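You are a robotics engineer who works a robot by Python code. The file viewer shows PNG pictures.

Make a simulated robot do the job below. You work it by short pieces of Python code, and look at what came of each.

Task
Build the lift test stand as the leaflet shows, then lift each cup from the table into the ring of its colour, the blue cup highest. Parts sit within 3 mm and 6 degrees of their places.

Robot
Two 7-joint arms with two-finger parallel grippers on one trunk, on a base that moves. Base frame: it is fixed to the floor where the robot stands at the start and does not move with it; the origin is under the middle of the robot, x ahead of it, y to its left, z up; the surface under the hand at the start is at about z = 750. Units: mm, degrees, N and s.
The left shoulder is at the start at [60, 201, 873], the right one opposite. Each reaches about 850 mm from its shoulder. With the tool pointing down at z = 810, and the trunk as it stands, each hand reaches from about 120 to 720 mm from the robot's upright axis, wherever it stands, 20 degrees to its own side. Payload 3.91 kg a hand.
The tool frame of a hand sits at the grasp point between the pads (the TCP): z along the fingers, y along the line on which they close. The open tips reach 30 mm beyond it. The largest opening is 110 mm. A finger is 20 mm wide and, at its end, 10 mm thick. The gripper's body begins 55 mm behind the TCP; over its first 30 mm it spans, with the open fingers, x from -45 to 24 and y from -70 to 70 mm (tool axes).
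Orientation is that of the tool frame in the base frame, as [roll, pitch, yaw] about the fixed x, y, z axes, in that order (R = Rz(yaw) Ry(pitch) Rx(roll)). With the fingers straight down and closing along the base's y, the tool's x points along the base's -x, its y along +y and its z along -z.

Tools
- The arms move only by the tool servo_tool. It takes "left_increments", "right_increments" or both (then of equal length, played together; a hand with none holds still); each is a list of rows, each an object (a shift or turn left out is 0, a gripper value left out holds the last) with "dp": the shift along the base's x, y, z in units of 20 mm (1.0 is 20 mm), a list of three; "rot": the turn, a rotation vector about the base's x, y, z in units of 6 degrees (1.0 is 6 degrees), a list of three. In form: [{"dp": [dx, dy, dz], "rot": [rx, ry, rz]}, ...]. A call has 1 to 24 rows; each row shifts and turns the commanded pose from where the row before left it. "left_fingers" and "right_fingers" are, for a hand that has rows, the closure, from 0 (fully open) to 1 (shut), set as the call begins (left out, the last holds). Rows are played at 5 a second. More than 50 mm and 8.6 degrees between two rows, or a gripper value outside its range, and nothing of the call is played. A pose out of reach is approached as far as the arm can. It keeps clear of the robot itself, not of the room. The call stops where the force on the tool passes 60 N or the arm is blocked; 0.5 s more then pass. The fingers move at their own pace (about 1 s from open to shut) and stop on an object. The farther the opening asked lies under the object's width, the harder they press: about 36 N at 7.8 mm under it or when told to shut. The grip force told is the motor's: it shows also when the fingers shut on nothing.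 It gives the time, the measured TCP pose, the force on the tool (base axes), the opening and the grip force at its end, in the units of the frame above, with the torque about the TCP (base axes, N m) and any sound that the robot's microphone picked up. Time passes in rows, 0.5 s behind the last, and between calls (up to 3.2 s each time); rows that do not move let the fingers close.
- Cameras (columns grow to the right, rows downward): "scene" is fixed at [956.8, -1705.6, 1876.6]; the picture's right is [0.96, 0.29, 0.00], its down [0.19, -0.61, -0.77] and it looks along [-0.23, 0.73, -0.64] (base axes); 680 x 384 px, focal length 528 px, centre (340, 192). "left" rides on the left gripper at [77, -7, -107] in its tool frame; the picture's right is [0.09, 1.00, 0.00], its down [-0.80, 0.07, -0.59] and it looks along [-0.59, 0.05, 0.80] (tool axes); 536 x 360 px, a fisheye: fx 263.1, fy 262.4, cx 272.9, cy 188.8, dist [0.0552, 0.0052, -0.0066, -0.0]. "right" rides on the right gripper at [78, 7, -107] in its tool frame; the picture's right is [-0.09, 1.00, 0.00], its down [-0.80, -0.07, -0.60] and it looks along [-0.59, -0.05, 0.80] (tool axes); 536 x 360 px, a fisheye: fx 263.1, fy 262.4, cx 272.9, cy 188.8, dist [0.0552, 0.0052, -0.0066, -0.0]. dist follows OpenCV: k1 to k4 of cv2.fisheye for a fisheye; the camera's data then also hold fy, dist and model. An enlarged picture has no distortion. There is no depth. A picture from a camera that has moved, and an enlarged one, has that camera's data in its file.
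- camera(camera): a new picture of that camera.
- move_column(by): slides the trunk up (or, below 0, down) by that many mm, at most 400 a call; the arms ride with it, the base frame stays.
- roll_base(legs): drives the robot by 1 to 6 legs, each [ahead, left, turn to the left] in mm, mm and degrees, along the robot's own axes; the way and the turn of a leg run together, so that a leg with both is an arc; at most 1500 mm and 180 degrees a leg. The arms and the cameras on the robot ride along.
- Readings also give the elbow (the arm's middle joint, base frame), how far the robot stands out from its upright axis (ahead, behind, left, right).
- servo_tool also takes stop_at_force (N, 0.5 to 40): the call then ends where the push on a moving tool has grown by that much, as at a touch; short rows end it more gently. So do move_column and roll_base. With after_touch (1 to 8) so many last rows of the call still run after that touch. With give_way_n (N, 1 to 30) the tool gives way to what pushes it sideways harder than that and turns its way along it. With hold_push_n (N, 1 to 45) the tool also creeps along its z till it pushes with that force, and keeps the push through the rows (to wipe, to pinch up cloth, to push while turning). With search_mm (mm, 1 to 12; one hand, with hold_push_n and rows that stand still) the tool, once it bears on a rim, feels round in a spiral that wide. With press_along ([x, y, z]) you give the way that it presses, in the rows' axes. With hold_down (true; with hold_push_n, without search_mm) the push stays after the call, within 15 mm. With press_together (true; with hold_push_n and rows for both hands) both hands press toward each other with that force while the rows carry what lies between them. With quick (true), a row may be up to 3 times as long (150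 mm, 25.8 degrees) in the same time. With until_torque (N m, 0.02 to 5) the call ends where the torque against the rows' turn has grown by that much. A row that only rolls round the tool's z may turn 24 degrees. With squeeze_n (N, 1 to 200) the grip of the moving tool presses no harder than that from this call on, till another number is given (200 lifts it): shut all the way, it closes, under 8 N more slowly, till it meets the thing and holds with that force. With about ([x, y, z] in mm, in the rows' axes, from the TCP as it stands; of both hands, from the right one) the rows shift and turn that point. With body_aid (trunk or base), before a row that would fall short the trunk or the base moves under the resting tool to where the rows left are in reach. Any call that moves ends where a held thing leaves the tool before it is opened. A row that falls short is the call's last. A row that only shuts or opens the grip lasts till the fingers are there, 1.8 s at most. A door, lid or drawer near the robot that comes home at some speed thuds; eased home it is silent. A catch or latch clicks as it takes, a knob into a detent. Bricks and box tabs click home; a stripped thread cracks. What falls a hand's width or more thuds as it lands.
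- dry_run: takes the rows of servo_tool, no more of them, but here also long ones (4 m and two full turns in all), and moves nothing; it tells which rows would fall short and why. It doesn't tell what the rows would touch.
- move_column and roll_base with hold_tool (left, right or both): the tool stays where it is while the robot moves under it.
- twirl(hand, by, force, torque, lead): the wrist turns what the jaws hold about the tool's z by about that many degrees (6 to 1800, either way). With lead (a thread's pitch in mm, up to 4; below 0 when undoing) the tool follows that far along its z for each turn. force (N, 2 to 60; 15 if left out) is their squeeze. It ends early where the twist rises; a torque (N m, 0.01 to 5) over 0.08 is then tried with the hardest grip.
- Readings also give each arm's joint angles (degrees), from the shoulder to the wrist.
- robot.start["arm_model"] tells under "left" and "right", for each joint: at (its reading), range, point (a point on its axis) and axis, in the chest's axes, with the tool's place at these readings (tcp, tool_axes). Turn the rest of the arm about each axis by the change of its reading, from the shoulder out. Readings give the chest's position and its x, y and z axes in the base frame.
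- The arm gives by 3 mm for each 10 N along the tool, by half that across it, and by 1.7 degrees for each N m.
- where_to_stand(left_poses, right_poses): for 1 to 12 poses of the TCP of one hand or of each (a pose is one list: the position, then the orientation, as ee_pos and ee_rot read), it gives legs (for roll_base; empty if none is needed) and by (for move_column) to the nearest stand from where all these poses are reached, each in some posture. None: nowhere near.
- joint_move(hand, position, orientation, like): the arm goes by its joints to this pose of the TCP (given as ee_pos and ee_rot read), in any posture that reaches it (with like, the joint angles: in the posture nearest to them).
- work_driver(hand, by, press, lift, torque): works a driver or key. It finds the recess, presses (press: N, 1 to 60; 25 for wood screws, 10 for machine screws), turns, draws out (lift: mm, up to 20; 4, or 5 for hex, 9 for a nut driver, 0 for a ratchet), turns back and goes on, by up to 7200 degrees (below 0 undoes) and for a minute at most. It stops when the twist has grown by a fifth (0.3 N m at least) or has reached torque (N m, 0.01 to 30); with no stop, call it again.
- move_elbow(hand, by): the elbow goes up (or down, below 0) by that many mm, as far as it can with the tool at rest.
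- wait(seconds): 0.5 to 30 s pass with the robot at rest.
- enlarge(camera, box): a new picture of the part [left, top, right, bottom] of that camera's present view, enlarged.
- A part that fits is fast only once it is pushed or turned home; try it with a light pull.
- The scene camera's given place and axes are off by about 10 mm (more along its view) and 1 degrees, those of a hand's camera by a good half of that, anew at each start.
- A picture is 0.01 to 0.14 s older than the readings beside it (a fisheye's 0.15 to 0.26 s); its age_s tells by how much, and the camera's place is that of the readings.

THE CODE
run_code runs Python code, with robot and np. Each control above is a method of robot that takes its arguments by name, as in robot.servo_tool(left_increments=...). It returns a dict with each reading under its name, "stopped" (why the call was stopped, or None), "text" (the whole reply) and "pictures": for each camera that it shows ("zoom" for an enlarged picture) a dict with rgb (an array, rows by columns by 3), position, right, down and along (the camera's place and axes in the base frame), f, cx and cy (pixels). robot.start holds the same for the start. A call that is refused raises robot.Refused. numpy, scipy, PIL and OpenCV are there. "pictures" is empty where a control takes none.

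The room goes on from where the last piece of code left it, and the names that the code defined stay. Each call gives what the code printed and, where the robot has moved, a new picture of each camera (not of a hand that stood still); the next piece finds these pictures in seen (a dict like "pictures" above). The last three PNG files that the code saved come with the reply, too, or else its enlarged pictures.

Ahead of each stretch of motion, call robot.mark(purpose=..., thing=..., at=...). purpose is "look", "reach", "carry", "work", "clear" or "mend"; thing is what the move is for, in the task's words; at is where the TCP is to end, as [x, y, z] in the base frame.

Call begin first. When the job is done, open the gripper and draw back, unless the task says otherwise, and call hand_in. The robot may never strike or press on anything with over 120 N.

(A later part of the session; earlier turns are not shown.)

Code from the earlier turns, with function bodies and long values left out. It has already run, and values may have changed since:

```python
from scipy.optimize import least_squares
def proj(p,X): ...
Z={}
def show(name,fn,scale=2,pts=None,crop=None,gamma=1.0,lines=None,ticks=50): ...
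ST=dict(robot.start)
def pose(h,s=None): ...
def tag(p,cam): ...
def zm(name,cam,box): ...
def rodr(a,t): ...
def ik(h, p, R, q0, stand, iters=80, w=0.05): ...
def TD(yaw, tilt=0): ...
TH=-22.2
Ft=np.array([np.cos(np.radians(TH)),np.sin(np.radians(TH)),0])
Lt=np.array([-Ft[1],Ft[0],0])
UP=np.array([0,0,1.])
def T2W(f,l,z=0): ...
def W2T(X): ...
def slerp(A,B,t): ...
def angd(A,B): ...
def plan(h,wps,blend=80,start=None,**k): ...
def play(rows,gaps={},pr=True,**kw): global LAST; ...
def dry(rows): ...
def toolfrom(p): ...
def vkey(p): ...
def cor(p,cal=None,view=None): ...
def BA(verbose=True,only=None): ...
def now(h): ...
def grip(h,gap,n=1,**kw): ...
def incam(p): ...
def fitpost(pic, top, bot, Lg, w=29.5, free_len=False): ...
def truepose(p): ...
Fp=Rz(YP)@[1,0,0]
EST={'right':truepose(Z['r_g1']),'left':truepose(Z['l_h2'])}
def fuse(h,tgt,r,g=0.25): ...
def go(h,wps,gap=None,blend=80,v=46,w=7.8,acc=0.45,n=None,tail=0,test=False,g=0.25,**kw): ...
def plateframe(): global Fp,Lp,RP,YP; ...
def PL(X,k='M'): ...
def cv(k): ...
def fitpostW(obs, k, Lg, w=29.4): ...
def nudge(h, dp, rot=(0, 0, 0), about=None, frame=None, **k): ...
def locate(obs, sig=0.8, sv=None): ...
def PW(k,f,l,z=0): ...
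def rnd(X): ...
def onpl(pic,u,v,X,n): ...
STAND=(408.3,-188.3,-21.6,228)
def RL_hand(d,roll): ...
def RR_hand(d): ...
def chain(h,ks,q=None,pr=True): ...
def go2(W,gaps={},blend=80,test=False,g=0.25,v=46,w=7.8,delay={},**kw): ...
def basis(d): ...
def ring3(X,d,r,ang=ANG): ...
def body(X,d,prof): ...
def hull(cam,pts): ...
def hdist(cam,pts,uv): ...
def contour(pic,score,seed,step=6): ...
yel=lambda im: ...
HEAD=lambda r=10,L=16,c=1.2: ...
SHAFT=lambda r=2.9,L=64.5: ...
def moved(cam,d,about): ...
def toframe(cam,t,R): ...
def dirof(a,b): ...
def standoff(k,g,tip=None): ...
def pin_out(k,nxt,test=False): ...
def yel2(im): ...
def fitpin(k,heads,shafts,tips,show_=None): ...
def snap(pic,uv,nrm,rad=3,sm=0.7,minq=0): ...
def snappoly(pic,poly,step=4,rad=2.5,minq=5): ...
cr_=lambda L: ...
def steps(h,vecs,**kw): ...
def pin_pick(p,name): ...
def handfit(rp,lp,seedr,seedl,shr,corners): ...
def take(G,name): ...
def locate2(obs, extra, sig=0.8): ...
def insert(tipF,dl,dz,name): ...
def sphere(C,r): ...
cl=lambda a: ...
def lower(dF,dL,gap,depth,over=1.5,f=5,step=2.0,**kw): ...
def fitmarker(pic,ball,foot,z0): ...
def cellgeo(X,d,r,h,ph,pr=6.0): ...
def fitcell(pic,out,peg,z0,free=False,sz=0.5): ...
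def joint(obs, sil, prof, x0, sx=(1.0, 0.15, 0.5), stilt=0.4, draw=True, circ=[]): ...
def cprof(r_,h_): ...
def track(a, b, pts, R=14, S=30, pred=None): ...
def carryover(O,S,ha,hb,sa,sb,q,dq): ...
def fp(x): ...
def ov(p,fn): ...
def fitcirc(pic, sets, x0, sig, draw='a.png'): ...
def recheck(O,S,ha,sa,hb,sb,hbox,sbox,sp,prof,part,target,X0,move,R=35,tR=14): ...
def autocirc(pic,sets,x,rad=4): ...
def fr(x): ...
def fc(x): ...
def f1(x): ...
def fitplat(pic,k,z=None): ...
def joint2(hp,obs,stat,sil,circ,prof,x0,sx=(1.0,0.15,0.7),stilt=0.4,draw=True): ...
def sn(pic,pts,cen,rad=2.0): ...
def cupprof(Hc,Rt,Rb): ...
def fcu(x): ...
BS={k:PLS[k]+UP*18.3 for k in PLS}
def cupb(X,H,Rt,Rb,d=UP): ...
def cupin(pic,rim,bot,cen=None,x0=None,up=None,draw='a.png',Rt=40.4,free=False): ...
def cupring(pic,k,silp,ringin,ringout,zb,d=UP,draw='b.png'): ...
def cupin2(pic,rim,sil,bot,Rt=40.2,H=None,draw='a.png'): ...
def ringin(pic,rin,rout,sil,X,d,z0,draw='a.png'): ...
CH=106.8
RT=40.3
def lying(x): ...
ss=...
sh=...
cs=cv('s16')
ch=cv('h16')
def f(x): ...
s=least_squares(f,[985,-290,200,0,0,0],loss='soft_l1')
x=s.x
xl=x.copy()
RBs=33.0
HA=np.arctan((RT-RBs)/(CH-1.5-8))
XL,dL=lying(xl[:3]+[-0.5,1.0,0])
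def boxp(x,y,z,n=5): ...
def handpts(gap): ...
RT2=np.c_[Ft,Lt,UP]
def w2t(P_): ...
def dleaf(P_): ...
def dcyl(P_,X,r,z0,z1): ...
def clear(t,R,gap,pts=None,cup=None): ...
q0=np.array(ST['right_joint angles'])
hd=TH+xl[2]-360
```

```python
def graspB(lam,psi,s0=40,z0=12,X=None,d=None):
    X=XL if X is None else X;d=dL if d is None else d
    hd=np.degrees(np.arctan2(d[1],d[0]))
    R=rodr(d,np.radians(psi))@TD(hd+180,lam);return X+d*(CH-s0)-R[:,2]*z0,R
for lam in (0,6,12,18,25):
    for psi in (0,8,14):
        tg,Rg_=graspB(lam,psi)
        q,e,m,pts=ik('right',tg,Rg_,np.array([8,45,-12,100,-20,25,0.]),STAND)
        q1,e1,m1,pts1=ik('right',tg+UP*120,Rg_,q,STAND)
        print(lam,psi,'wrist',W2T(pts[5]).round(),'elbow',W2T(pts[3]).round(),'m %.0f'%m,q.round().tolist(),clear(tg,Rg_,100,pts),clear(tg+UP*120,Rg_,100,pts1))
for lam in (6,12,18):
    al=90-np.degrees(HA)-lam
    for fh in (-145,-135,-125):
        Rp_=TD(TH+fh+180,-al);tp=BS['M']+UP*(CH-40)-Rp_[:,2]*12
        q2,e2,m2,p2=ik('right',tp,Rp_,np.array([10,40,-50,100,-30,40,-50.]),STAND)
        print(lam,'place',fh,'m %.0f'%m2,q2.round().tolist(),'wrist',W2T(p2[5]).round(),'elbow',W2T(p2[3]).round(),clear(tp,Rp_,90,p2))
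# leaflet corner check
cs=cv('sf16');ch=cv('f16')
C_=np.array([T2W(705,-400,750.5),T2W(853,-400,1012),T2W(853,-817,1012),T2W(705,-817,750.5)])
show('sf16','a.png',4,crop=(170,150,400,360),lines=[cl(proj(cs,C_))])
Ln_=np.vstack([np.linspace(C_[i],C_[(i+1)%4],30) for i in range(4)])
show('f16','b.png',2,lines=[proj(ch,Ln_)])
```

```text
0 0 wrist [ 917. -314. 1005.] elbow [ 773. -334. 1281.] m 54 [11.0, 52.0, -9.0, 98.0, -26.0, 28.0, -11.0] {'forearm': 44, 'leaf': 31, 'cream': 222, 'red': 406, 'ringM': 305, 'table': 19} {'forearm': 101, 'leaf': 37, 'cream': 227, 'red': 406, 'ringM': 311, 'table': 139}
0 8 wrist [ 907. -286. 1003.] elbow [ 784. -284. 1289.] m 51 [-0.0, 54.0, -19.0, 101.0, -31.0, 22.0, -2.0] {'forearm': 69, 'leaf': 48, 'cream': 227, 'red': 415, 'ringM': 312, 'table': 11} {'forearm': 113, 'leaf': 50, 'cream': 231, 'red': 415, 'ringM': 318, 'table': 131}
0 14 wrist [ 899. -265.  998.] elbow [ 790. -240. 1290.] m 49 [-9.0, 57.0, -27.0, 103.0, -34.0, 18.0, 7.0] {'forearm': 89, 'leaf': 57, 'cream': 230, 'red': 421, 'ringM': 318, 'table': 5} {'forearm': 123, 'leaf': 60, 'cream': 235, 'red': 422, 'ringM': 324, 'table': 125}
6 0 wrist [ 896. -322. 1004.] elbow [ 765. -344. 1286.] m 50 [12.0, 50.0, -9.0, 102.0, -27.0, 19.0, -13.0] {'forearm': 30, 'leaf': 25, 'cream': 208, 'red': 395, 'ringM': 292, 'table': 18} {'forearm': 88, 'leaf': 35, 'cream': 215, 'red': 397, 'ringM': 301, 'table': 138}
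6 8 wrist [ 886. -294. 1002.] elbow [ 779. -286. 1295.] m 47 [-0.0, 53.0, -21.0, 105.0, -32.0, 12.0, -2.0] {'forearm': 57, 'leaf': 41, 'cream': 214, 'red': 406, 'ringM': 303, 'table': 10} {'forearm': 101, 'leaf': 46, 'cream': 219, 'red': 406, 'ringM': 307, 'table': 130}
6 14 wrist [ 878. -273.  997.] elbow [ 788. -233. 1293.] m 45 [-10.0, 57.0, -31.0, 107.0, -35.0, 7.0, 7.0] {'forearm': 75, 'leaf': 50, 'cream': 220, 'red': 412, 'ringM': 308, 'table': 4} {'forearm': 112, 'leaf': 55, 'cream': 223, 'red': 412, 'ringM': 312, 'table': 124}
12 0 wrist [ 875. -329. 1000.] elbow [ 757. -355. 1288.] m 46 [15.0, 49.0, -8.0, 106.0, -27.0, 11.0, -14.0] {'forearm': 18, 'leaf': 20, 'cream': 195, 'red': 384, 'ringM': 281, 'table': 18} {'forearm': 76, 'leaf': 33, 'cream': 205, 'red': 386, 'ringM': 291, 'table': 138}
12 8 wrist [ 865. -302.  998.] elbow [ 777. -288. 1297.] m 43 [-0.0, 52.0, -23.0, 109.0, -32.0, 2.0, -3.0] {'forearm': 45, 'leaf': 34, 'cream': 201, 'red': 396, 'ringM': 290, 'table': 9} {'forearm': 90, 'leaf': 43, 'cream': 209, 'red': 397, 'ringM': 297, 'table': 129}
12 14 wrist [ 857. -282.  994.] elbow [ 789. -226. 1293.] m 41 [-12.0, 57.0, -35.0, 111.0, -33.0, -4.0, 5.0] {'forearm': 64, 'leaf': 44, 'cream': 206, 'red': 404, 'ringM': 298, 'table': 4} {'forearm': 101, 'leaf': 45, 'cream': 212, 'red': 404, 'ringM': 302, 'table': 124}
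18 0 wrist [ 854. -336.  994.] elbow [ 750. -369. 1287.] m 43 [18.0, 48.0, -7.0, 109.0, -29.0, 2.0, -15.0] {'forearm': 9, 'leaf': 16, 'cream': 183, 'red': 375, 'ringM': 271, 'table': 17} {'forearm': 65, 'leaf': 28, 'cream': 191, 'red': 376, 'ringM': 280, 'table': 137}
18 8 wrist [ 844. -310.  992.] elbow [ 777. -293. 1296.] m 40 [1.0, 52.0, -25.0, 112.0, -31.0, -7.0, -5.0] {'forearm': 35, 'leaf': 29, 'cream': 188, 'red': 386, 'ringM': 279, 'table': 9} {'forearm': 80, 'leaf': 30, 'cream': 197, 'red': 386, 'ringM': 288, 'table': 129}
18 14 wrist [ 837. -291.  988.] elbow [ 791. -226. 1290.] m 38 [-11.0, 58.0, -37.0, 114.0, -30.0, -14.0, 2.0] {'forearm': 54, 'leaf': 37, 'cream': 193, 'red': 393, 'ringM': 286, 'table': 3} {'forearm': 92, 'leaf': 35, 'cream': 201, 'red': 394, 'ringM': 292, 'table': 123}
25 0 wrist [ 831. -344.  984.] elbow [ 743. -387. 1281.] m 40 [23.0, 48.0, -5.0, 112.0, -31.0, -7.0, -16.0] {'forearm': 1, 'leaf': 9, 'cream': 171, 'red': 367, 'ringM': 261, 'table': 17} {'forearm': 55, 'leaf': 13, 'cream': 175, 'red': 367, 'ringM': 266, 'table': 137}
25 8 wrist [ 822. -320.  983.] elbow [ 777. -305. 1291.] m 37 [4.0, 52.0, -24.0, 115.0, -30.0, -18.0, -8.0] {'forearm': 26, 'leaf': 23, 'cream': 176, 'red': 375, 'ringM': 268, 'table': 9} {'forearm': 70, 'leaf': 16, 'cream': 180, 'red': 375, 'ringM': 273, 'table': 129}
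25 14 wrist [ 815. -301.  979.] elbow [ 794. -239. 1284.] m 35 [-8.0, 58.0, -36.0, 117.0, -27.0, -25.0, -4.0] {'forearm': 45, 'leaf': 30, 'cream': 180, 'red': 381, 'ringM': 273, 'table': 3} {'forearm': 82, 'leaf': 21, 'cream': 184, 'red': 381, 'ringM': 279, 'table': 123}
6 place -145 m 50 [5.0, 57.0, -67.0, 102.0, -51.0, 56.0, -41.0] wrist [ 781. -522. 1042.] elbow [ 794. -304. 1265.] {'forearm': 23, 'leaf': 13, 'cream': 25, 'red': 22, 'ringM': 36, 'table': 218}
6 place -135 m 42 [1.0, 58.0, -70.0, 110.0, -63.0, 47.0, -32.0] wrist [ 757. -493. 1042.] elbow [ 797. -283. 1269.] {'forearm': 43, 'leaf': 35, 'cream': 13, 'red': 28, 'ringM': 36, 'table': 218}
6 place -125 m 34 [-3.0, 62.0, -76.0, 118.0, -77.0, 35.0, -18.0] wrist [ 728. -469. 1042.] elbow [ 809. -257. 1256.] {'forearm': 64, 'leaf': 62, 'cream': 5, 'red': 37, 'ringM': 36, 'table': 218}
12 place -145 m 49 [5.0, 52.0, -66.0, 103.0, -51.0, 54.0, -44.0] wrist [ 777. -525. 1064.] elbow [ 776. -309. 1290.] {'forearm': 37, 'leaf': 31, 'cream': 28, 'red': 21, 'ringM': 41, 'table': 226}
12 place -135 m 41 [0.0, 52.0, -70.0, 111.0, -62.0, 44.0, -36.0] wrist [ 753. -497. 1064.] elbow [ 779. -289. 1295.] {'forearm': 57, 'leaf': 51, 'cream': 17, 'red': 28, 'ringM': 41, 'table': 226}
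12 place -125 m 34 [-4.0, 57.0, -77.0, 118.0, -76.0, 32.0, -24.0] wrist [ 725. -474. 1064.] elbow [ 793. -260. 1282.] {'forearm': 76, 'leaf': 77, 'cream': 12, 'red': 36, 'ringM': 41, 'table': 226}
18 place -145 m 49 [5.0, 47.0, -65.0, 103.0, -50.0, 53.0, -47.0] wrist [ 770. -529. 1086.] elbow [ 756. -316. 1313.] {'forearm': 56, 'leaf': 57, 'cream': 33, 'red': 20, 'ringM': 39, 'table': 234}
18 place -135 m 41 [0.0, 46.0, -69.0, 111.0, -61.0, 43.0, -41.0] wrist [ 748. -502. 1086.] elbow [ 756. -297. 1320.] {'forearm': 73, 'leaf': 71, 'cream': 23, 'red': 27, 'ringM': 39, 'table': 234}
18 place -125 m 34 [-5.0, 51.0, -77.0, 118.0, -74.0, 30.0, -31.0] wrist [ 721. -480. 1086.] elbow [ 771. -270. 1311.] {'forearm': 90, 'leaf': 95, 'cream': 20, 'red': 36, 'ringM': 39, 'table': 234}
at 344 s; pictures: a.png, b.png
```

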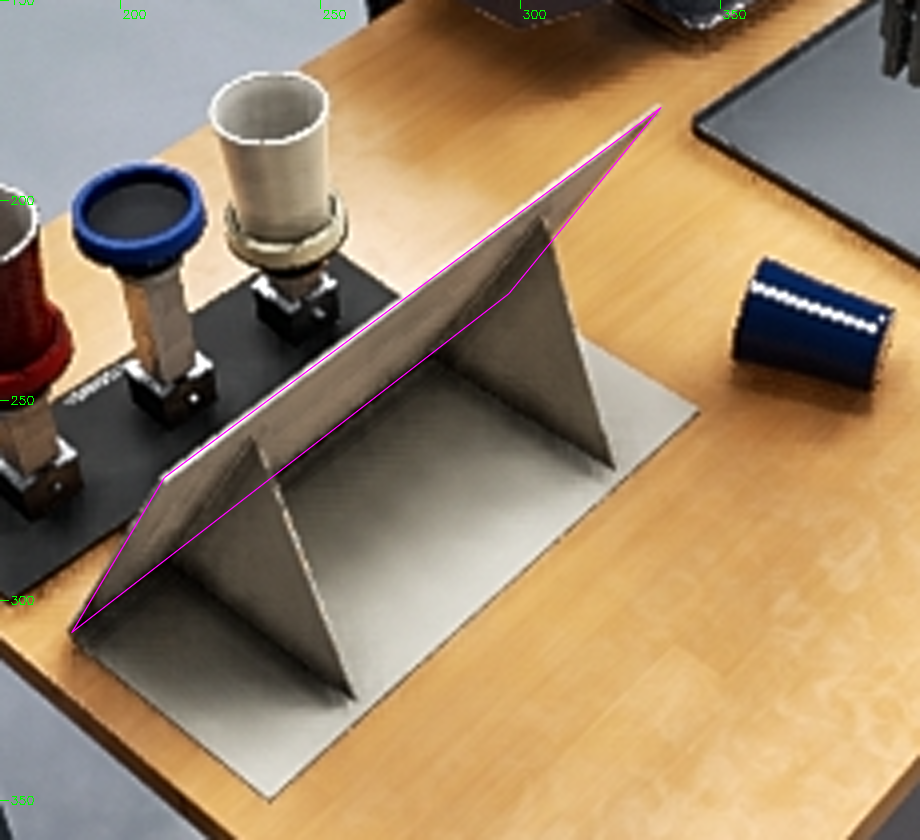

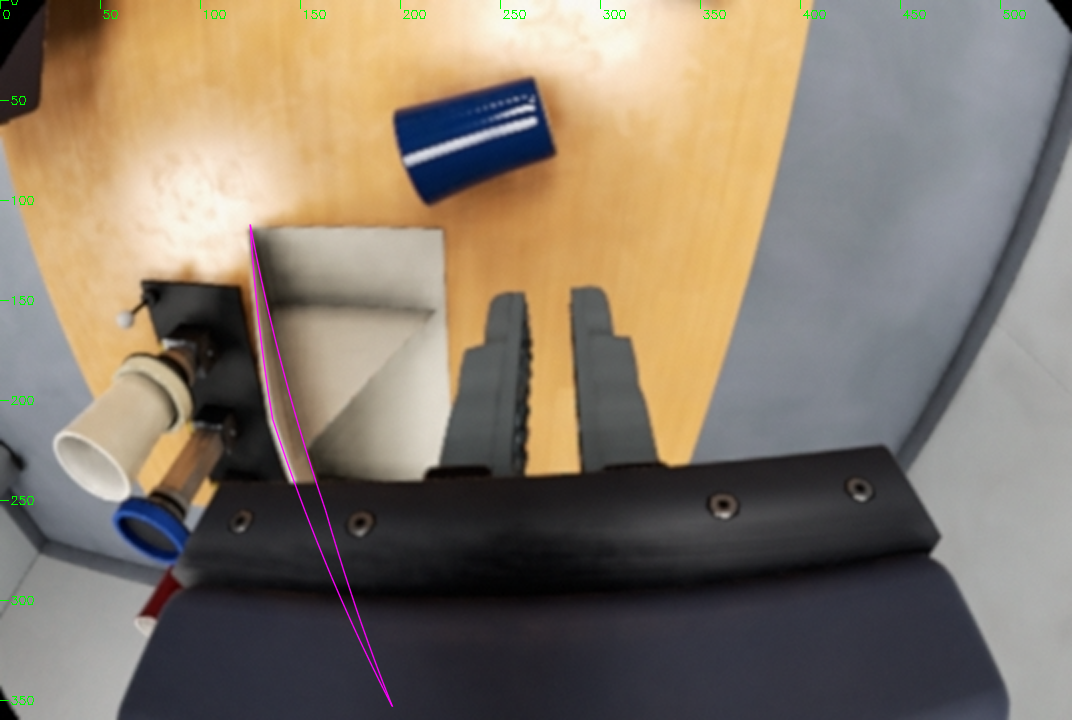

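```python
LAM,PSI,S0,Z0=12,7,40,13
tg,RG=graspB(LAM,PSI,S0,Z0)
EST['right']=pose('right')
def checkpath(seq,gap,cup=None,q=None,step=1):
    q=np.array(ST['right_joint angles']) if q is None else q
    for i,(t_,R_) in enumerate(seq):
        q,e,m,pts=ik('right',t_,R_,q,STAND,iters=30,w=0.0)
        if i%step==0 or i==len(seq)-1: print(i,W2T(t_).round().astype(int).tolist(),'e%.0f'%e,q.round().astype(int).tolist(),'elb',W2T(pts[3]).round().astype(int).tolist(),clear(t_,R_,gap,pts,cup))
    return q
WA=[(tg-RG[:,2]*150+Lt*14+Ft*28,slerp(EST['right'][1],RG,0.85),60),(tg-RG[:,2]*50,RG)]
rows,seq=plan('right',WA,80,start=EST['right'],v=36,w=7.5,acc=0.4)
q=checkpath(seq,100)
q=checkpath([(tg,RG)],100,q=q)
dry({'right':rows+[{'dp':(RG[:,2]*50/20).tolist(),'rot':[0,0,0]}]})
# carry
Xt=RG.T@(XL-tg);dt=RG.T@dL;print(Xt.round(1),dt.round(3))
def placeR(dt,fh):
    # orientation with cup axis dt (tool) upright and fingers heading fh (table frame)
    a=np.array([0,0,1.])-dt*dt[2];a/=np.linalg.norm(a);A=np.c_[dt,a,np.cross(dt,a)]
    h=np.cos(np.radians(fh))*Ft+np.sin(np.radians(fh))*Lt;B=np.c_[UP,h,np.cross(UP,h)];return B@A.T
RQ=placeR(dt,-138);hv=BS['M']-1.4*Fp+UP*20-RQ@Xt
cupP=cupb(Xt,CH,RT,RBs,dt)[0][::5]
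WC=[(tg+UP*150+Lt*22+Ft*10,RG,60),(T2W(905,-325,1115),slerp(RG,RQ,0.12),70),(T2W(730,-520,1125),slerp(RG,RQ,0.62),80),(hv+UP*62,RQ,40),(hv,RQ)]
rows2,seq2=plan('right',WC,80,start=(tg,RG),v=40,w=7.0,acc=0.3)
print(len(rows2),angd(RG,RQ))
q=checkpath(seq2,77,cup=cupP,q=q)
```

```text
0 [984, -311, 1081] e0 [-4, 31, -12, 75, -15, 73, 79] elb [685, -305, 1378] {'forearm': 259, 'leaf': 108, 'cream': 341, 'red': 495, 'ringM': 417, 'table': 301}
1 [980, -310, 1075] e0 [-4, 31, -11, 77, -16, 71, 76] elb [683, -306, 1379] {'forearm': 253, 'leaf': 102, 'cream': 336, 'red': 490, 'ringM': 411, 'table': 294}
2 [974, -309, 1064] e0 [-4, 30, -10, 81, -18, 68, 70] elb [679, -308, 1381] {'forearm': 243, 'leaf': 94, 'cream': 329, 'red': 483, 'ringM': 404, 'table': 282}
3 [967, -307, 1052] e0 [-3, 29, -9, 84, -20, 65, 65] elb [675, -311, 1382] {'forearm': 231, 'leaf': 87, 'cream': 322, 'red': 477, 'ringM': 396, 'table': 271}
4 [961, -306, 1041] e0 [-3, 28, -8, 88, -22, 61, 60] elb [671, -313, 1383] {'forearm': 219, 'leaf': 80, 'cream': 315, 'red': 471, 'ringM': 390, 'table': 259}
5 [954, -304, 1029] e0 [-2, 28, -7, 91, -24, 58, 55] elb [669, -316, 1384] {'forearm': 207, 'leaf': 74, 'cream': 307, 'red': 468, 'ringM': 384, 'table': 248}
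6 [948, -303, 1018] e0 [-1, 27, -7, 94, -26, 54, 50] elb [666, -318, 1385] {'forearm': 195, 'leaf': 69, 'cream': 301, 'red': 465, 'ringM': 378, 'table': 236}
7 [941, -301, 1006] e0 [0, 27, -6, 98, -28, 51, 45] elb [664, -321, 1385] {'forearm': 183, 'leaf': 66, 'cream': 296, 'red': 460, 'ringM': 373, 'table': 224}
8 [935, -300, 995] e0 [1, 27, -5, 101, -30, 47, 40] elb [663, -323, 1385] {'forearm': 171, 'leaf': 63, 'cream': 288, 'red': 453, 'ringM': 368, 'table': 212}
9 [928, -299, 982] e0 [2, 27, -4, 104, -32, 44, 35] elb [663, -326, 1384] {'forearm': 159, 'leaf': 55, 'cream': 282, 'red': 448, 'ringM': 361, 'table': 199}
10 [922, -298, 969] e0 [3, 27, -4, 106, -35, 40, 30] elb [664, -328, 1382] {'forearm': 146, 'leaf': 47, 'cream': 271, 'red': 444, 'ringM': 355, 'table': 184}
11 [916, -298, 952] e0 [4, 28, -3, 109, -38, 35, 26] elb [669, -331, 1379] {'forearm': 131, 'leaf': 43, 'cream': 252, 'red': 440, 'ringM': 350, 'table': 167}
12 [910, -298, 933] e0 [6, 29, -4, 111, -42, 30, 21] elb [676, -334, 1373] {'forearm': 113, 'leaf': 40, 'cream': 234, 'red': 435, 'ringM': 331, 'table': 147}
13 [906, -301, 907] e0 [7, 32, -5, 113, -46, 25, 18] elb [690, -336, 1363] {'forearm': 91, 'leaf': 34, 'cream': 218, 'red': 418, 'ringM': 313, 'table': 120}
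14 [903, -307, 875] e0 [8, 37, -8, 114, -52, 18, 17] elb [711, -336, 1348] {'forearm': 66, 'leaf': 31, 'cream': 203, 'red': 402, 'ringM': 297, 'table': 87}
15 [903, -310, 856] e0 [8, 40, -10, 113, -55, 14, 17] elb [725, -333, 1337] {'forearm': 53, 'leaf': 38, 'cream': 195, 'red': 394, 'ringM': 288, 'table': 67}
16 [902, -311, 849] e0 [7, 41, -11, 113, -56, 13, 17] elb [730, -332, 1333] {'forearm': 49, 'leaf': 34, 'cream': 193, 'red': 391, 'ringM': 285, 'table': 60}
0 [914, -314, 800] e0 [5, 50, -17, 109, -59, 6, 22] elb [770, -314, 1296] {'forearm': 42, 'leaf': 33, 'cream': 200, 'red': 394, 'ringM': 289, 'table': 11}
18 rows: every row is in reach
[-64.1   0.   31.7] [ 1.   0.  -0.3]
24 86.86028879145357
0 [914, -313, 806] e0 [6, 49, -16, 109, -59, 7, 21] elb [766, -317, 1300] {'forearm': 42, 'leaf': 34, 'cream': 201, 'red': 395, 'ringM': 290, 'table': 18, 'cup': 133}
1 [915, -310, 823] e0 [7, 46, -12, 110, -58, 10, 20] elb [753, -326, 1311] {'forearm': 45, 'leaf': 35, 'cream': 203, 'red': 398, 'ringM': 293, 'table': 35, 'cup': 128}
2 [917, -306, 850] e0 [9, 42, -7, 111, -56, 16, 17] elb [733, -337, 1327] {'forearm': 55, 'leaf': 39, 'cream': 207, 'red': 402, 'ringM': 298, 'table': 63, 'cup': 119}
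3 [920, -301, 887] e0 [11, 36, -1, 111, -52, 23, 13] elb [707, -346, 1346] {'forearm': 77, 'leaf': 45, 'cream': 216, 'red': 408, 'ringM': 307, 'table': 100, 'cup': 108}
4 [921, -297, 926] e0 [12, 31, 3, 110, -48, 29, 9] elb [681, -351, 1362] {'forearm': 106, 'leaf': 55, 'cream': 226, 'red': 415, 'ringM': 316, 'table': 138, 'cup': 97}
5 [921, -297, 965] e0 [13, 26, 7, 109, -43, 37, 4] elb [657, -353, 1375] {'forearm': 136, 'leaf': 65, 'cream': 235, 'red': 418, 'ringM': 324, 'table': 177, 'cup': 82}
6 [918, -302, 1003] e0 [13, 22, 10, 106, -39, 45, -1] elb [635, -353, 1386] {'forearm': 168, 'leaf': 79, 'cream': 248, 'red': 419, 'ringM': 334, 'table': 215, 'cup': 65}
7 [914, -310, 1040] e0 [13, 19, 12, 103, -35, 54, -5] elb [616, -351, 1394] {'forearm': 201, 'leaf': 83, 'cream': 266, 'red': 422, 'ringM': 347, 'table': 253, 'cup': 54}
8 [907, -320, 1077] e0 [13, 16, 12, 99, -33, 63, -9] elb [602, -349, 1400] {'forearm': 233, 'leaf': 82, 'cream': 286, 'red': 426, 'ringM': 362, 'table': 289, 'cup': 54}
9 [890, -341, 1105] e0 [13, 14, 12, 96, -33, 72, -14] elb [589, -349, 1404] {'forearm': 255, 'leaf': 83, 'cream': 301, 'red': 423, 'ringM': 369, 'table': 317, 'cup': 62}
10 [866, -368, 1117] e0 [14, 12, 11, 95, -34, 78, -18] elb [580, -349, 1406] {'forearm': 260, 'leaf': 85, 'cream': 276, 'red': 405, 'ringM': 340, 'table': 328, 'cup': 74}
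11 [840, -397, 1119] e0 [16, 11, 10, 95, -37, 82, -23] elb [574, -350, 1407] {'forearm': 253, 'leaf': 82, 'cream': 243, 'red': 367, 'ringM': 307, 'table': 330, 'cup': 42}
12 [814, -426, 1120] e0 [18, 10, 8, 96, -40, 86, -27] elb [568, -350, 1408] {'forearm': 245, 'leaf': 85, 'cream': 210, 'red': 330, 'ringM': 275, 'table': 331, 'cup': 33}
13 [789, -455, 1122] e0 [20, 10, 6, 97, -44, 88, -31] elb [564, -351, 1408] {'forearm': 236, 'leaf': 95, 'cream': 181, 'red': 294, 'ringM': 246, 'table': 333, 'cup': 47}
14 [763, -483, 1122] e0 [22, 9, 4, 98, -49, 90, -35] elb [561, -352, 1408] {'forearm': 224, 'leaf': 111, 'cream': 158, 'red': 258, 'ringM': 220, 'table': 335, 'cup': 66}
15 [737, -511, 1121] e0 [24, 9, 2, 100, -54, 91, -39] elb [560, -354, 1408] {'forearm': 209, 'leaf': 129, 'cream': 136, 'red': 224, 'ringM': 196, 'table': 335, 'cup': 85}
16 [711, -538, 1117] e0 [26, 10, -1, 102, -59, 90, -41] elb [562, -357, 1406] {'forearm': 191, 'leaf': 129, 'cream': 122, 'red': 192, 'ringM': 171, 'table': 334, 'cup': 88}
17 [687, -563, 1111] e0 [28, 11, -3, 104, -65, 89, -42] elb [567, -361, 1403] {'forearm': 169, 'leaf': 133, 'cream': 118, 'red': 161, 'ringM': 149, 'table': 331, 'cup': 73}
18 [663, -587, 1104] e0 [30, 12, -6, 106, -72, 88, -42] elb [574, -367, 1399] {'forearm': 147, 'leaf': 135, 'cream': 114, 'red': 129, 'ringM': 134, 'table': 327, 'cup': 66}
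19 [639, -611, 1097] e0 [33, 15, -9, 107, -78, 87, -41] elb [583, -375, 1393] {'forearm': 126, 'leaf': 133, 'cream': 112, 'red': 100, 'ringM': 127, 'table': 323, 'cup': 65}
20 [618, -631, 1076] e0 [36, 19, -11, 108, -84, 85, -38] elb [601, -389, 1380] {'forearm': 99, 'leaf': 105, 'cream': 84, 'red': 67, 'ringM': 107, 'table': 297, 'cup': 46}
21 [614, -636, 1049] e0 [37, 23, -12, 109, -86, 83, -34] elb [619, -401, 1365] {'forearm': 78, 'leaf': 77, 'cream': 57, 'red': 43, 'ringM': 78, 'table': 268, 'cup': 41}
22 [614, -636, 1033] e0 [38, 26, -12, 109, -86, 82, -31] elb [628, -408, 1356] {'forearm': 66, 'leaf': 62, 'cream': 41, 'red': 35, 'ringM': 64, 'table': 251, 'cup': 41}
23 [614, -636, 1027] e0 [38, 27, -12, 109, -86, 82, -30] elb [632, -410, 1353] {'forearm': 63, 'leaf': 58, 'cream': 35, 'red': 33, 'ringM': 59, 'table': 246, 'cup': 41}
at 344 s; pictures: scene
```

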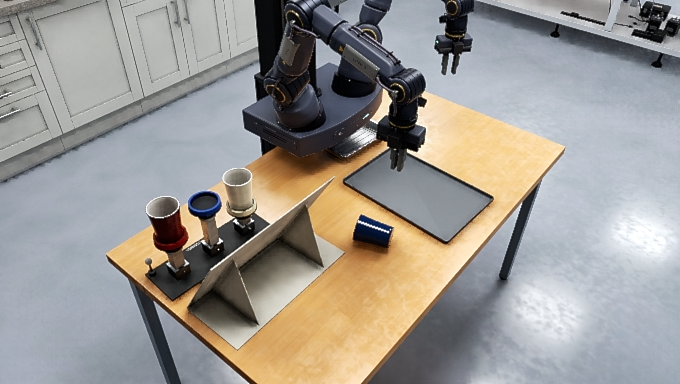

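```python
robot.mark(purpose='mend',thing='blue cup',at=tg.round(1).tolist())
r=go('right',WA,gap=100,v=36,w=7.5,acc=0.4,g=0,squeeze_n=200)
print('elbow',W2T(np.array(r['right_elbow'])).round())
zm('h18','right',[150,30,410,260]);show('h18','a.png',2)
zm('s18','scene',[300,120,440,262]);show('s18','b.png',2)
```

```text
t 347.5 stopped None
   ["right joints allow a turn about the tool's z of: [270.0, -200.0]"]
right pos [716.8, -628.6, 848.3] rot [-173.0, 11.9, 178.8] F [-0.2, 0.0, -0.3] M [0.0, 0.01, -0.01] gap 100.1 grip 0.1 q [5.7, 40.5, -12.8, 114.4, -55.5, 11.5, 17.1]
base [408.2, -188.3, -21.6] chest [409.1, -190.9, 1099.2]
  err [-0.8  0.7 -0.7] [0.13, -0.02, -0.28]
elbow [ 733. -331. 1334.]
at 347 s; pictures: scene, right, a.png, b.png
```

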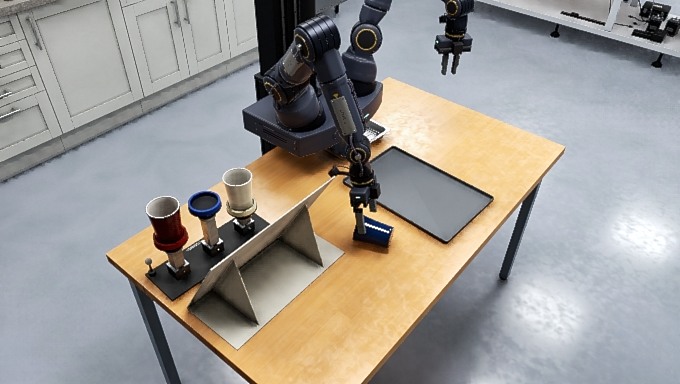

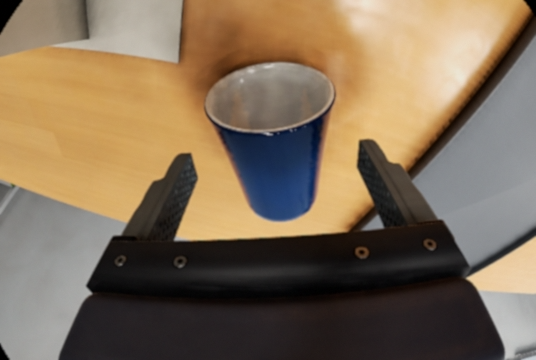

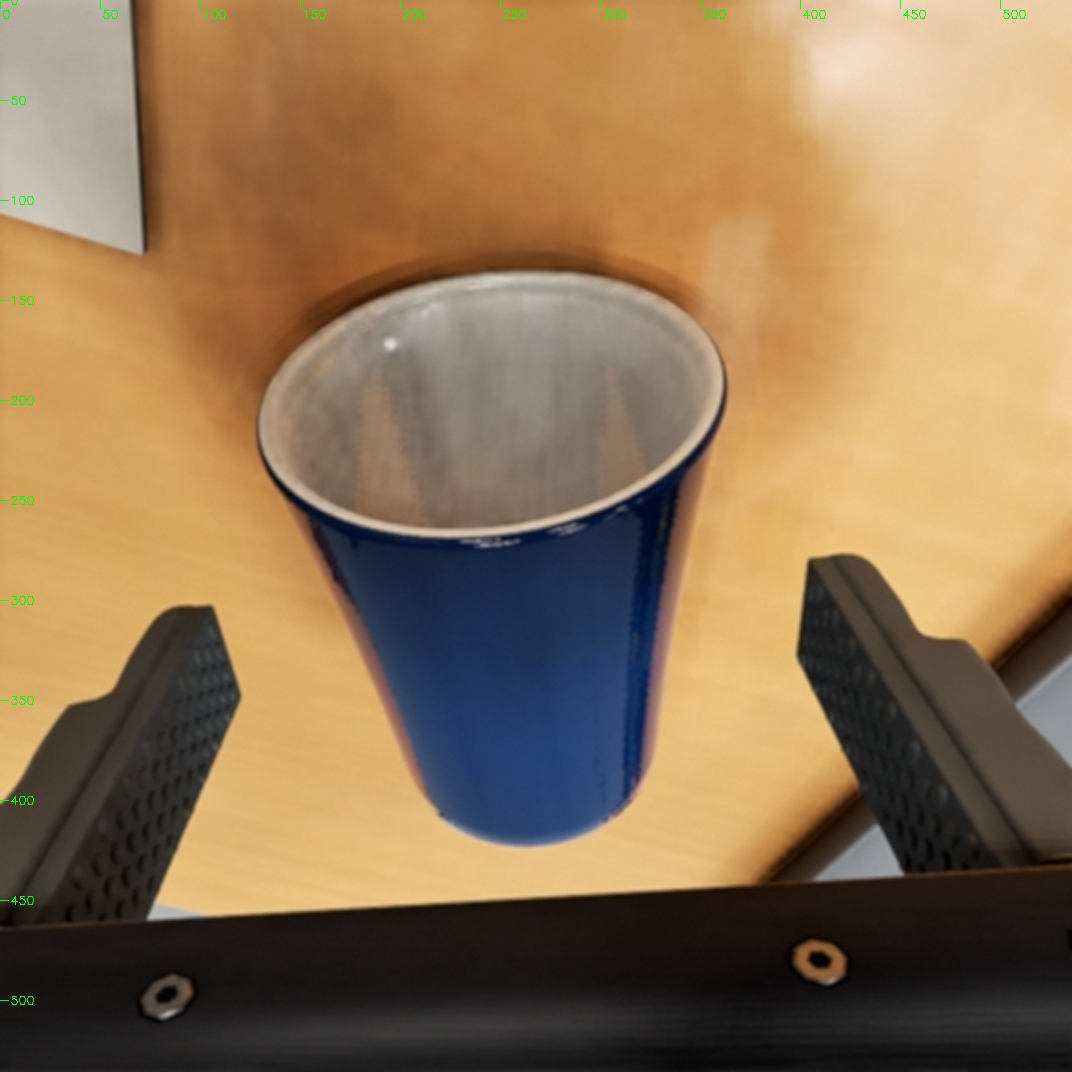

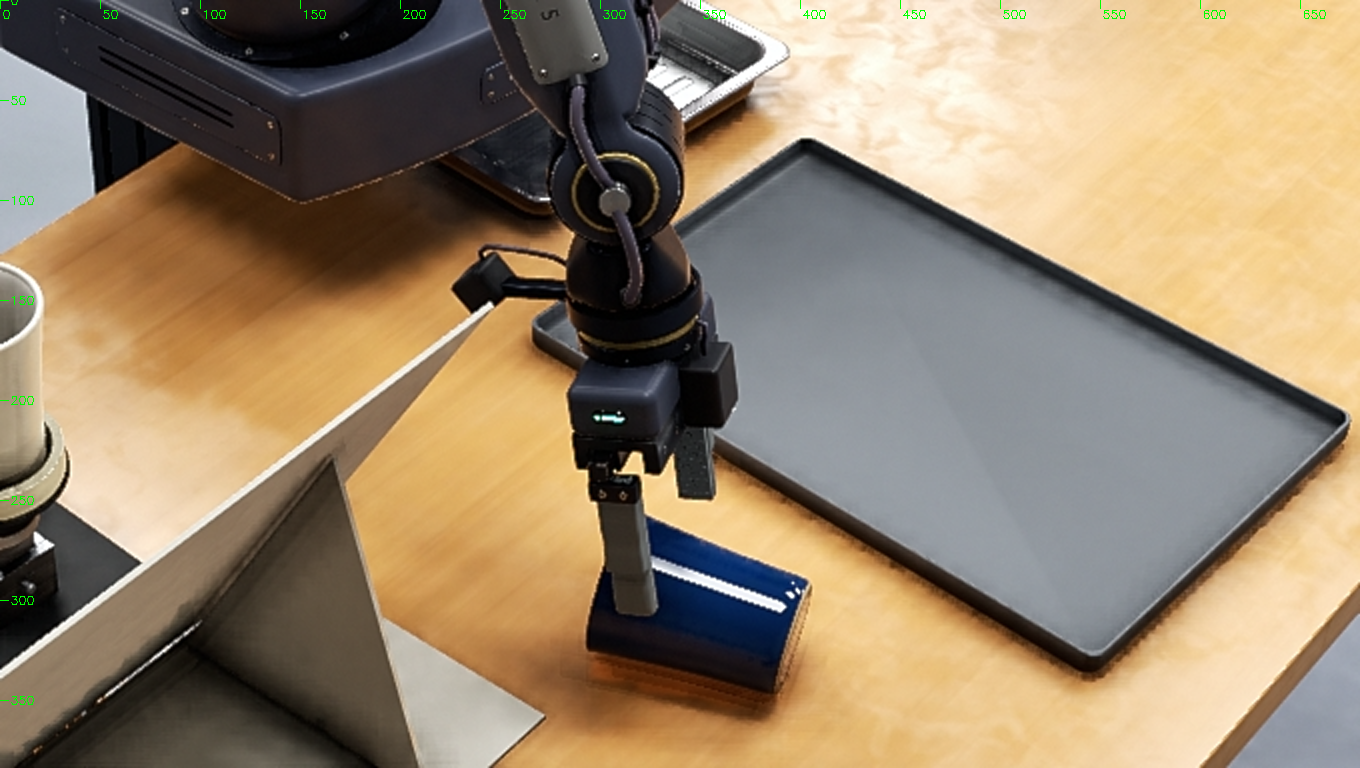

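```python
def cupside(pic,rim,sil,X0,d0,sg=(3,3,3,2,2),draw='a.png',lip=None):
    ci=incam(Z[pic]);a=np.array([0,1.,0]);a=a-d0*(a@d0);a/=np.linalg.norm(a);b=np.cross(d0,a);C0=X0+d0*CH
    def geo(x):
        d=d0+np.radians(x[3])*a+np.radians(x[4])*b;d/=np.linalg.norm(d);X=C0+x[:3]-d*CH;B,Bt=cupb(X,CH,RT,x[5],d);return X,d,B,Bt,ring3(X+d*(CH-0.2),d,x[6])
    def f(x):
        X,d,B,Bt,Lp_=geo(x);o=[hdist(ci,Bt,np.array(rim)/2)/.7,hdist(ci,B,np.array(sil)/2)/1.]
        if lip is not None: o.append(hdist(ci,Lp_,np.array(lip)/2)/.7)
        return np.concatenate(o+[x[:5]/sg,[(x[5]-RBs)/0.4,(x[6]-39.3)/0.5]])
    s=least_squares(f,np.r_[np.zeros(5),RBs,39.3],loss='soft_l1');X,d,B,Bt,Lp_=geo(s.x)
    print('x',s.x.round(2).tolist(),'base',X.round(2).tolist(),'axis',np.round(d,4).tolist(),'grip pt',(X+d*(CH-S0)).round(2).tolist());print(s.fun.round(1).tolist())
    if draw: show(pic,draw,2,lines=[cl(hull(ci,B)[1]),cl(proj(ci,Lp_))])
    return X,d
rim=[(256,432),(266,392),(305,345),(380,297),(450,277),(530,269),(600,275),(660,293),(705,327),(728,385),(722,420),(262,462)]
sil=[(438,815),(470,835),(525,847),(580,836),(620,812),(645,775),(422,790)]
lip=[(262,432),(280,477),(330,515),(400,535),(460,538),(530,531),(600,510),(660,477),(705,435),(722,385)]
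t0,R0=toolfrom(Z['h18']);X18,d18=cupside('h18',rim,sil,R0.T@(XL-t0),R0.T@dL,lip=lip)
print('wanted',(Xt+[0,0,50]).round(2).tolist(),np.round(dt,4).tolist())
print('world base',W2T(t0+R0@X18).round(1),'axis',np.round(RT2.T@R0@d18,4).tolist(),np.round(RT2.T@dL,4).tolist())
print('lag',((t0-EST['right'][0])@RG).round(1).tolist(),((pose('right')[0]-EST['right'][0])@RG).round(1).tolist())
```

```text
x [2.47, 0.42, -0.25, -0.55, -0.58, 32.41, 39.2] base [-65.21, 1.0, 80.64] axis [0.9583, -0.0158, -0.2854] grip pt [-1.2, -0.06, 61.58]
[0.9, 0.0, -1.6, 0.3, -0.5, -0.5, -0.0, 1.3, 0.8, -0.0, -0.1, 0.0, 0.9, 0.4, 0.1, -0.5, -0.4, -1.8, -0.6, -0.5, -0.0, 0.6, 0.3, -0.3, 0.0, -0.3, -0.6, 0.8, -0.0, 0.8, 0.1, -0.1, -0.3, -0.3, -1.5, -0.2]
wanted [-64.12, 0.0, 81.74] [0.9599, 0.0, -0.2805]
world base [ 977.1 -291.7  781.3] axis [-0.9375, -0.3371, 0.086] [-0.9411, -0.3296, 0.0748]
lag [3.5, 0.7, 1.5] [1.0, 0.7, 0.4]
at 347 s; pictures: a.png
```

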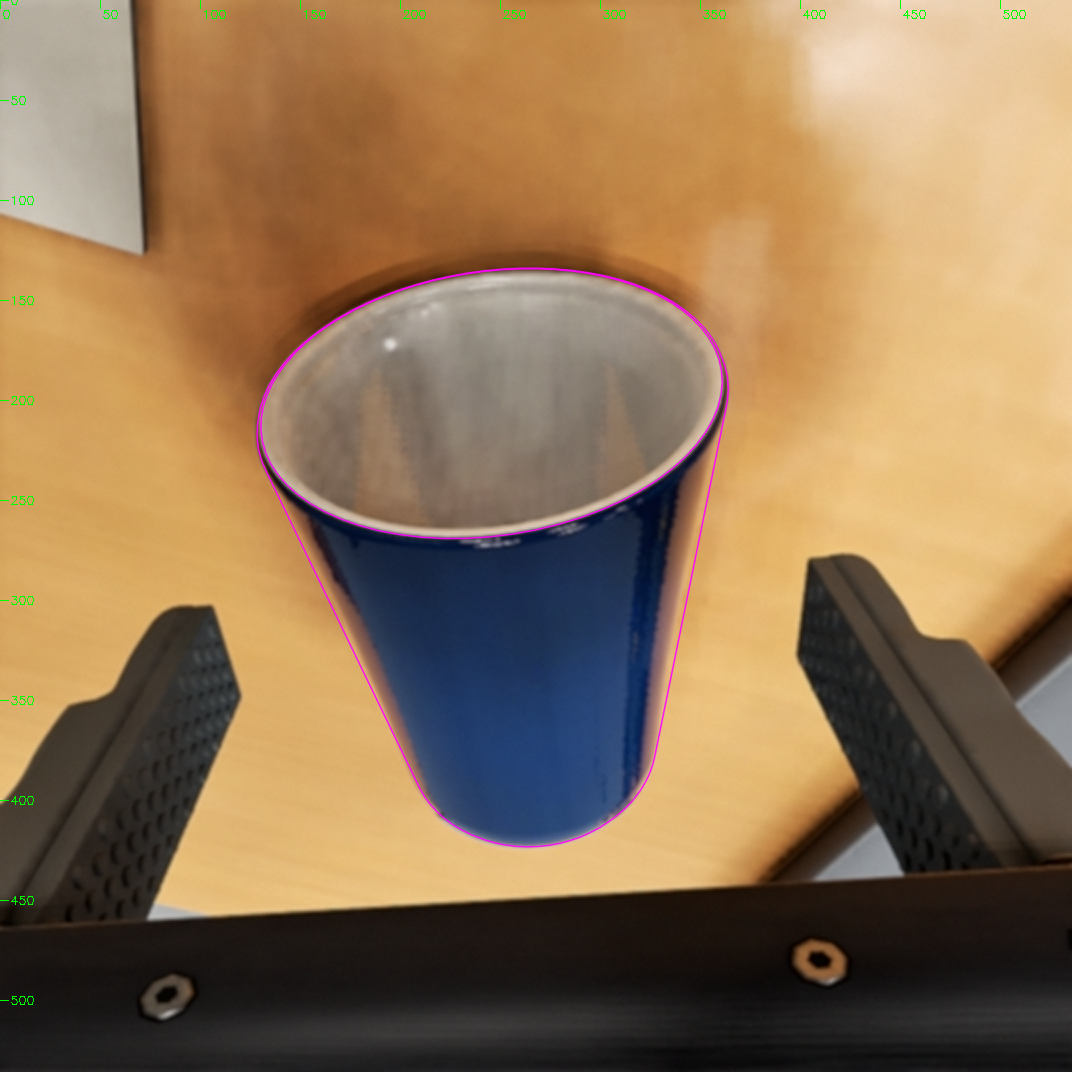

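```python
tg=EST['right'][0]+RG@np.array([0.5,0.4,49.5]);RG2=rodr(RG[:,2],np.radians(-0.6))@RG
print((RG2.T@RG@d18).round(4).tolist())
RG=RG2
robot.mark(purpose='mend',thing='blue cup',at=tg.round(1).tolist())
r=go('right',[(tg,RG)],n=7,g=0)
print('elbow',W2T(np.array(r['right_elbow'])).round())
zm('h19','right',[150,30,410,260]);show('h19','a.png',2)
zm('s19','scene',[300,120,440,262]);show('s19','b.png',2)
```

```text
[0.9584, -0.0058, -0.2854]
t 349.0 stopped None
   ["right joints allow a turn about the tool's z of: [280.0, -210.0]"]
right pos [725.5, -633.2, 801.2] rot [-173.1, 11.6, 179.2] F [0.2, -0.1, 0.2] M [0.03, 0.02, 0.01] gap 100.1 grip 0.0 q [3.6, 49.8, -18.5, 110.1, -56.6, 4.6, 20.0]
base [408.3, -188.3, -21.6] chest [409.4, -191.0, 1099.2]
  err [-1.7  2.   0.4] [0.35, 0.2, -0.44]
elbow [ 771. -313. 1300.]
at 349 s; pictures: scene, right, a.png, b.png
```

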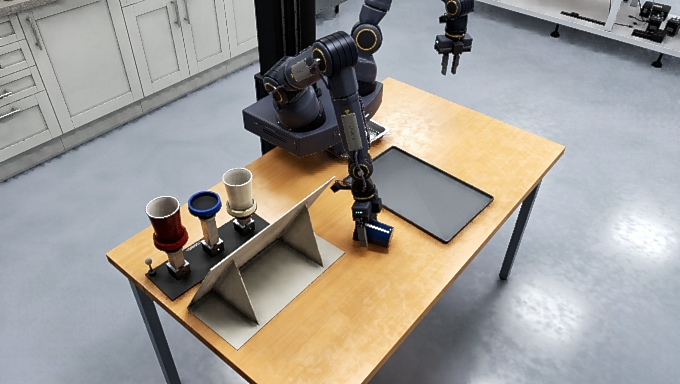

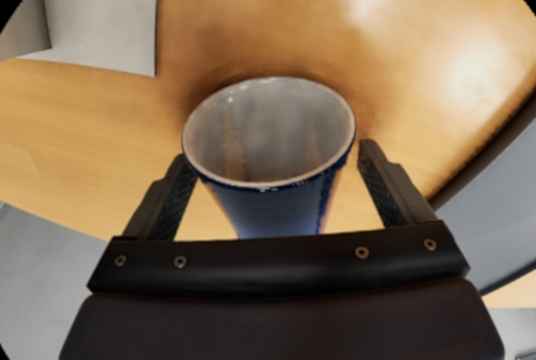

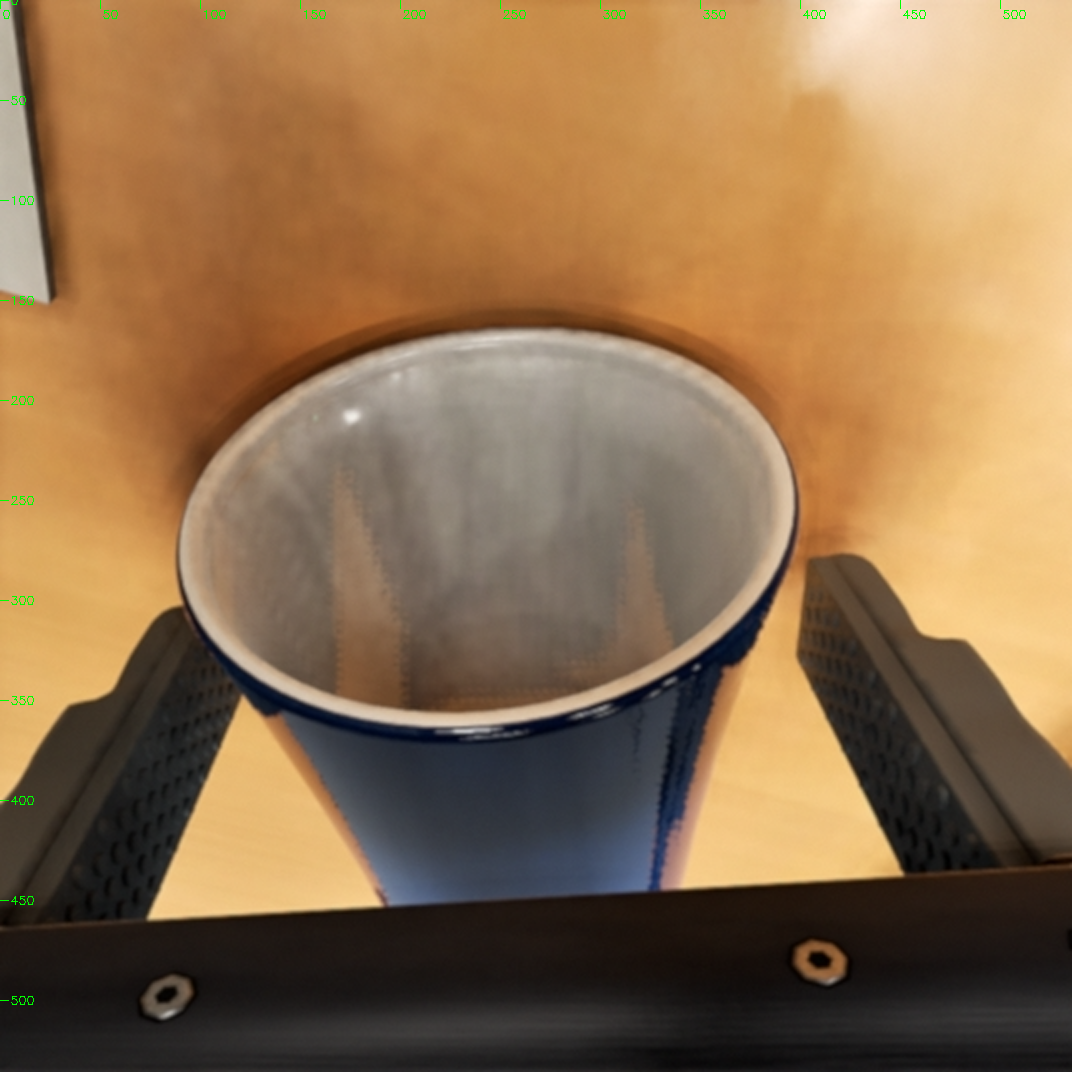

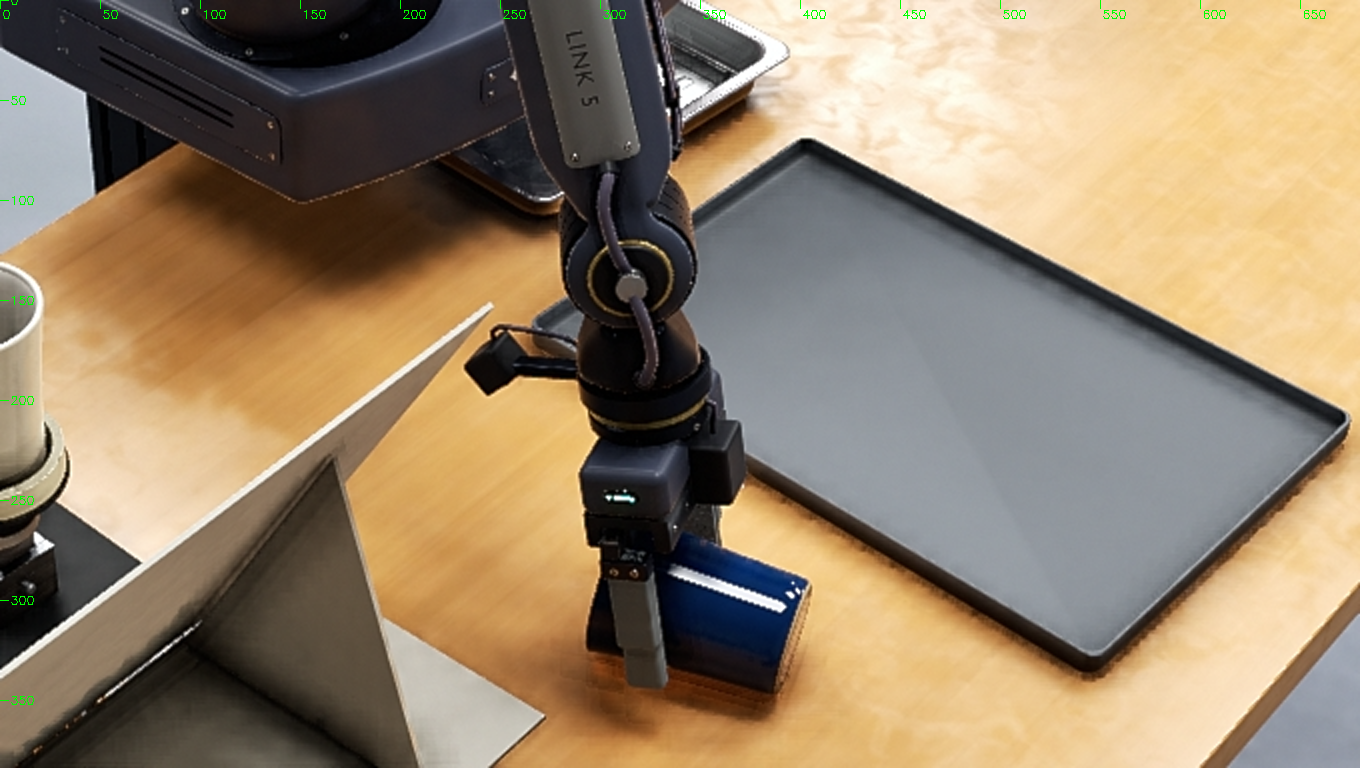

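```python
rim=[(177,560),(186,505),(220,450),(290,390),(370,350),(450,332),(530,327),(610,333),(690,362),(750,405),(787,455),(799,510),(790,560),(190,618)]
sil=[(384,903),(682,885)]
lip=[(183,560),(205,630),(270,688),(360,719),(450,728),(540,717),(630,690),(710,646),(770,585),(795,510)]
X19,d19=cupside('h19',rim,sil[:0]+[rim[0]],X18-[0,0,49],RG.T@R0@d18,sg=(3,3,3,.5,.5),lip=lip,draw=None)
gp=X19+d19*(CH-S0)
if abs(gp[1])<2.2 and 9<gp[2]<17:
    robot.mark(purpose='mend',thing='blue cup',at=tg.round(1).tolist())
    r=grip('right',0,squeeze_n=200)
    zm('h20','right',[150,30,410,260])
    if 68<r['right_finger_gap']<82:
        t1=tg+UP*25+Lt*4+Ft*2
        robot.mark(purpose='mend',thing='blue cup',at=t1.round(1).tolist())
        r=go('right',[(t1,RG)],n=5,tail=3,g=0);print(r['text'])
        zm('h21','right',[150,30,410,260]);show('h21','b.png',2)
    show('h20','a.png',2)
    zm('s21','scene',[330,180,410,262]);show('s21','c.png',2)
```

```text
x [-0.43, -1.91, 4.03, -0.21, 0.54, 33.0, 39.54] base [-65.93, -0.51, 34.72] axis [0.9597, -0.0032, -0.2812] grip pt [-1.82, -0.73, 15.93]
[0.1, 0.4, -0.7, -0.2, 1.4, 0.2, -0.5, 1.0, -0.8, -1.7, 0.3, 0.1, -0.3, 0.1, 0.1, -2.5, 0.2, 1.4, 0.2, 0.0, -1.4, -1.1, -0.1, 1.2, 0.6, -0.1, -0.6, 1.3, -0.4, 1.1, 0.0, 0.5]
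t 350.4 stopped None
   ["right joints allow a turn about the tool's z of: [280.0, -210.0]"]
right pos [725.7, -632.7, 801.0] rot [-172.8, 11.7, 179.6] F [1.3, -0.5, 3.0] M [-0.04, 0.01, 0.0] gap 76.4 grip 35.8 q [2.8, 50.1, -19.3, 110.1, -56.8, 4.3, 20.3]
base [408.3, -188.3, -21.6] chest [409.4, -190.7, 1099.3]
t 352.1 stopped None
   ["right joints allow a turn about the tool's z of: [270.0, -210.0]"]
right pos [727.8, -631.6, 827.4] rot [-173.0, 11.9, 179.6] F [-0.6, -0.2, -2.4] M [-0.01, 0.03, 0.03] gap 76.4 grip 36.1 q [6.6, 44.9, -12.5, 111.0, -58.1, 10.5, 19.2]
base [408.3, -188.3, -21.6] chest [409.3, -191.1, 1098.7]
  err [-2.8  0.6  1.6] [0.25, -0.1, -0.06]
time_s: 352.1
left_ee_pos: [841.1, -62.3, 1060.9]
left_ee_rot: [-179.9, 0.0, 119.9]
left_force: [-1.1, 0.6, 0.3]
left_mean force: [0.34, -0.27, 0.23]
left_moment: [-0.02, 0.02, 0.0]
left_finger_gap: 23.9
left_grasp_force: 0.0
left_joint angles: [34.6, 4.6, 33.2, 115.8, -25.5, 62.2, -27.6]
left_elbow: [604.6, 88.8, 1413.4]
right_ee_pos: [727.8, -631.6, 827.4]
right_ee_rot: [-173.0, 11.9, 179.6]
right_force: [-0.6, -0.2, -2.4]
right_mean force: [-0.2, 0.02, -2.39]
right_moment: [-0.01, 0.03, 0.03]
right_finger_gap: 76.4
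right_grasp_force: 36.1
right_joint angles: [6.6, 44.9, -12.5, 111.0, -58.1, 10.5, 19.2]
right_elbow: [573.0, -585.2, 1314.3]
right joints allow a turn about the tool's z of: [270.0, -210.0]
trunk travel left (down, up): [-545.0, 45.0]
robot x, y, heading: [408.3, -188.3, -21.6]
stands out: [494.0, 287.0, 398.0, 371.0]
chest position: [409.3, -191.1, 1098.7]
chest axes: [[0.9298, -0.3681, -0.0018], [0.3681, 0.9298, 0.0001], [0.0016, -0.0007, 1.0]]
at 352 s; pictures: scene, right, b.png, a.png, c.png
```

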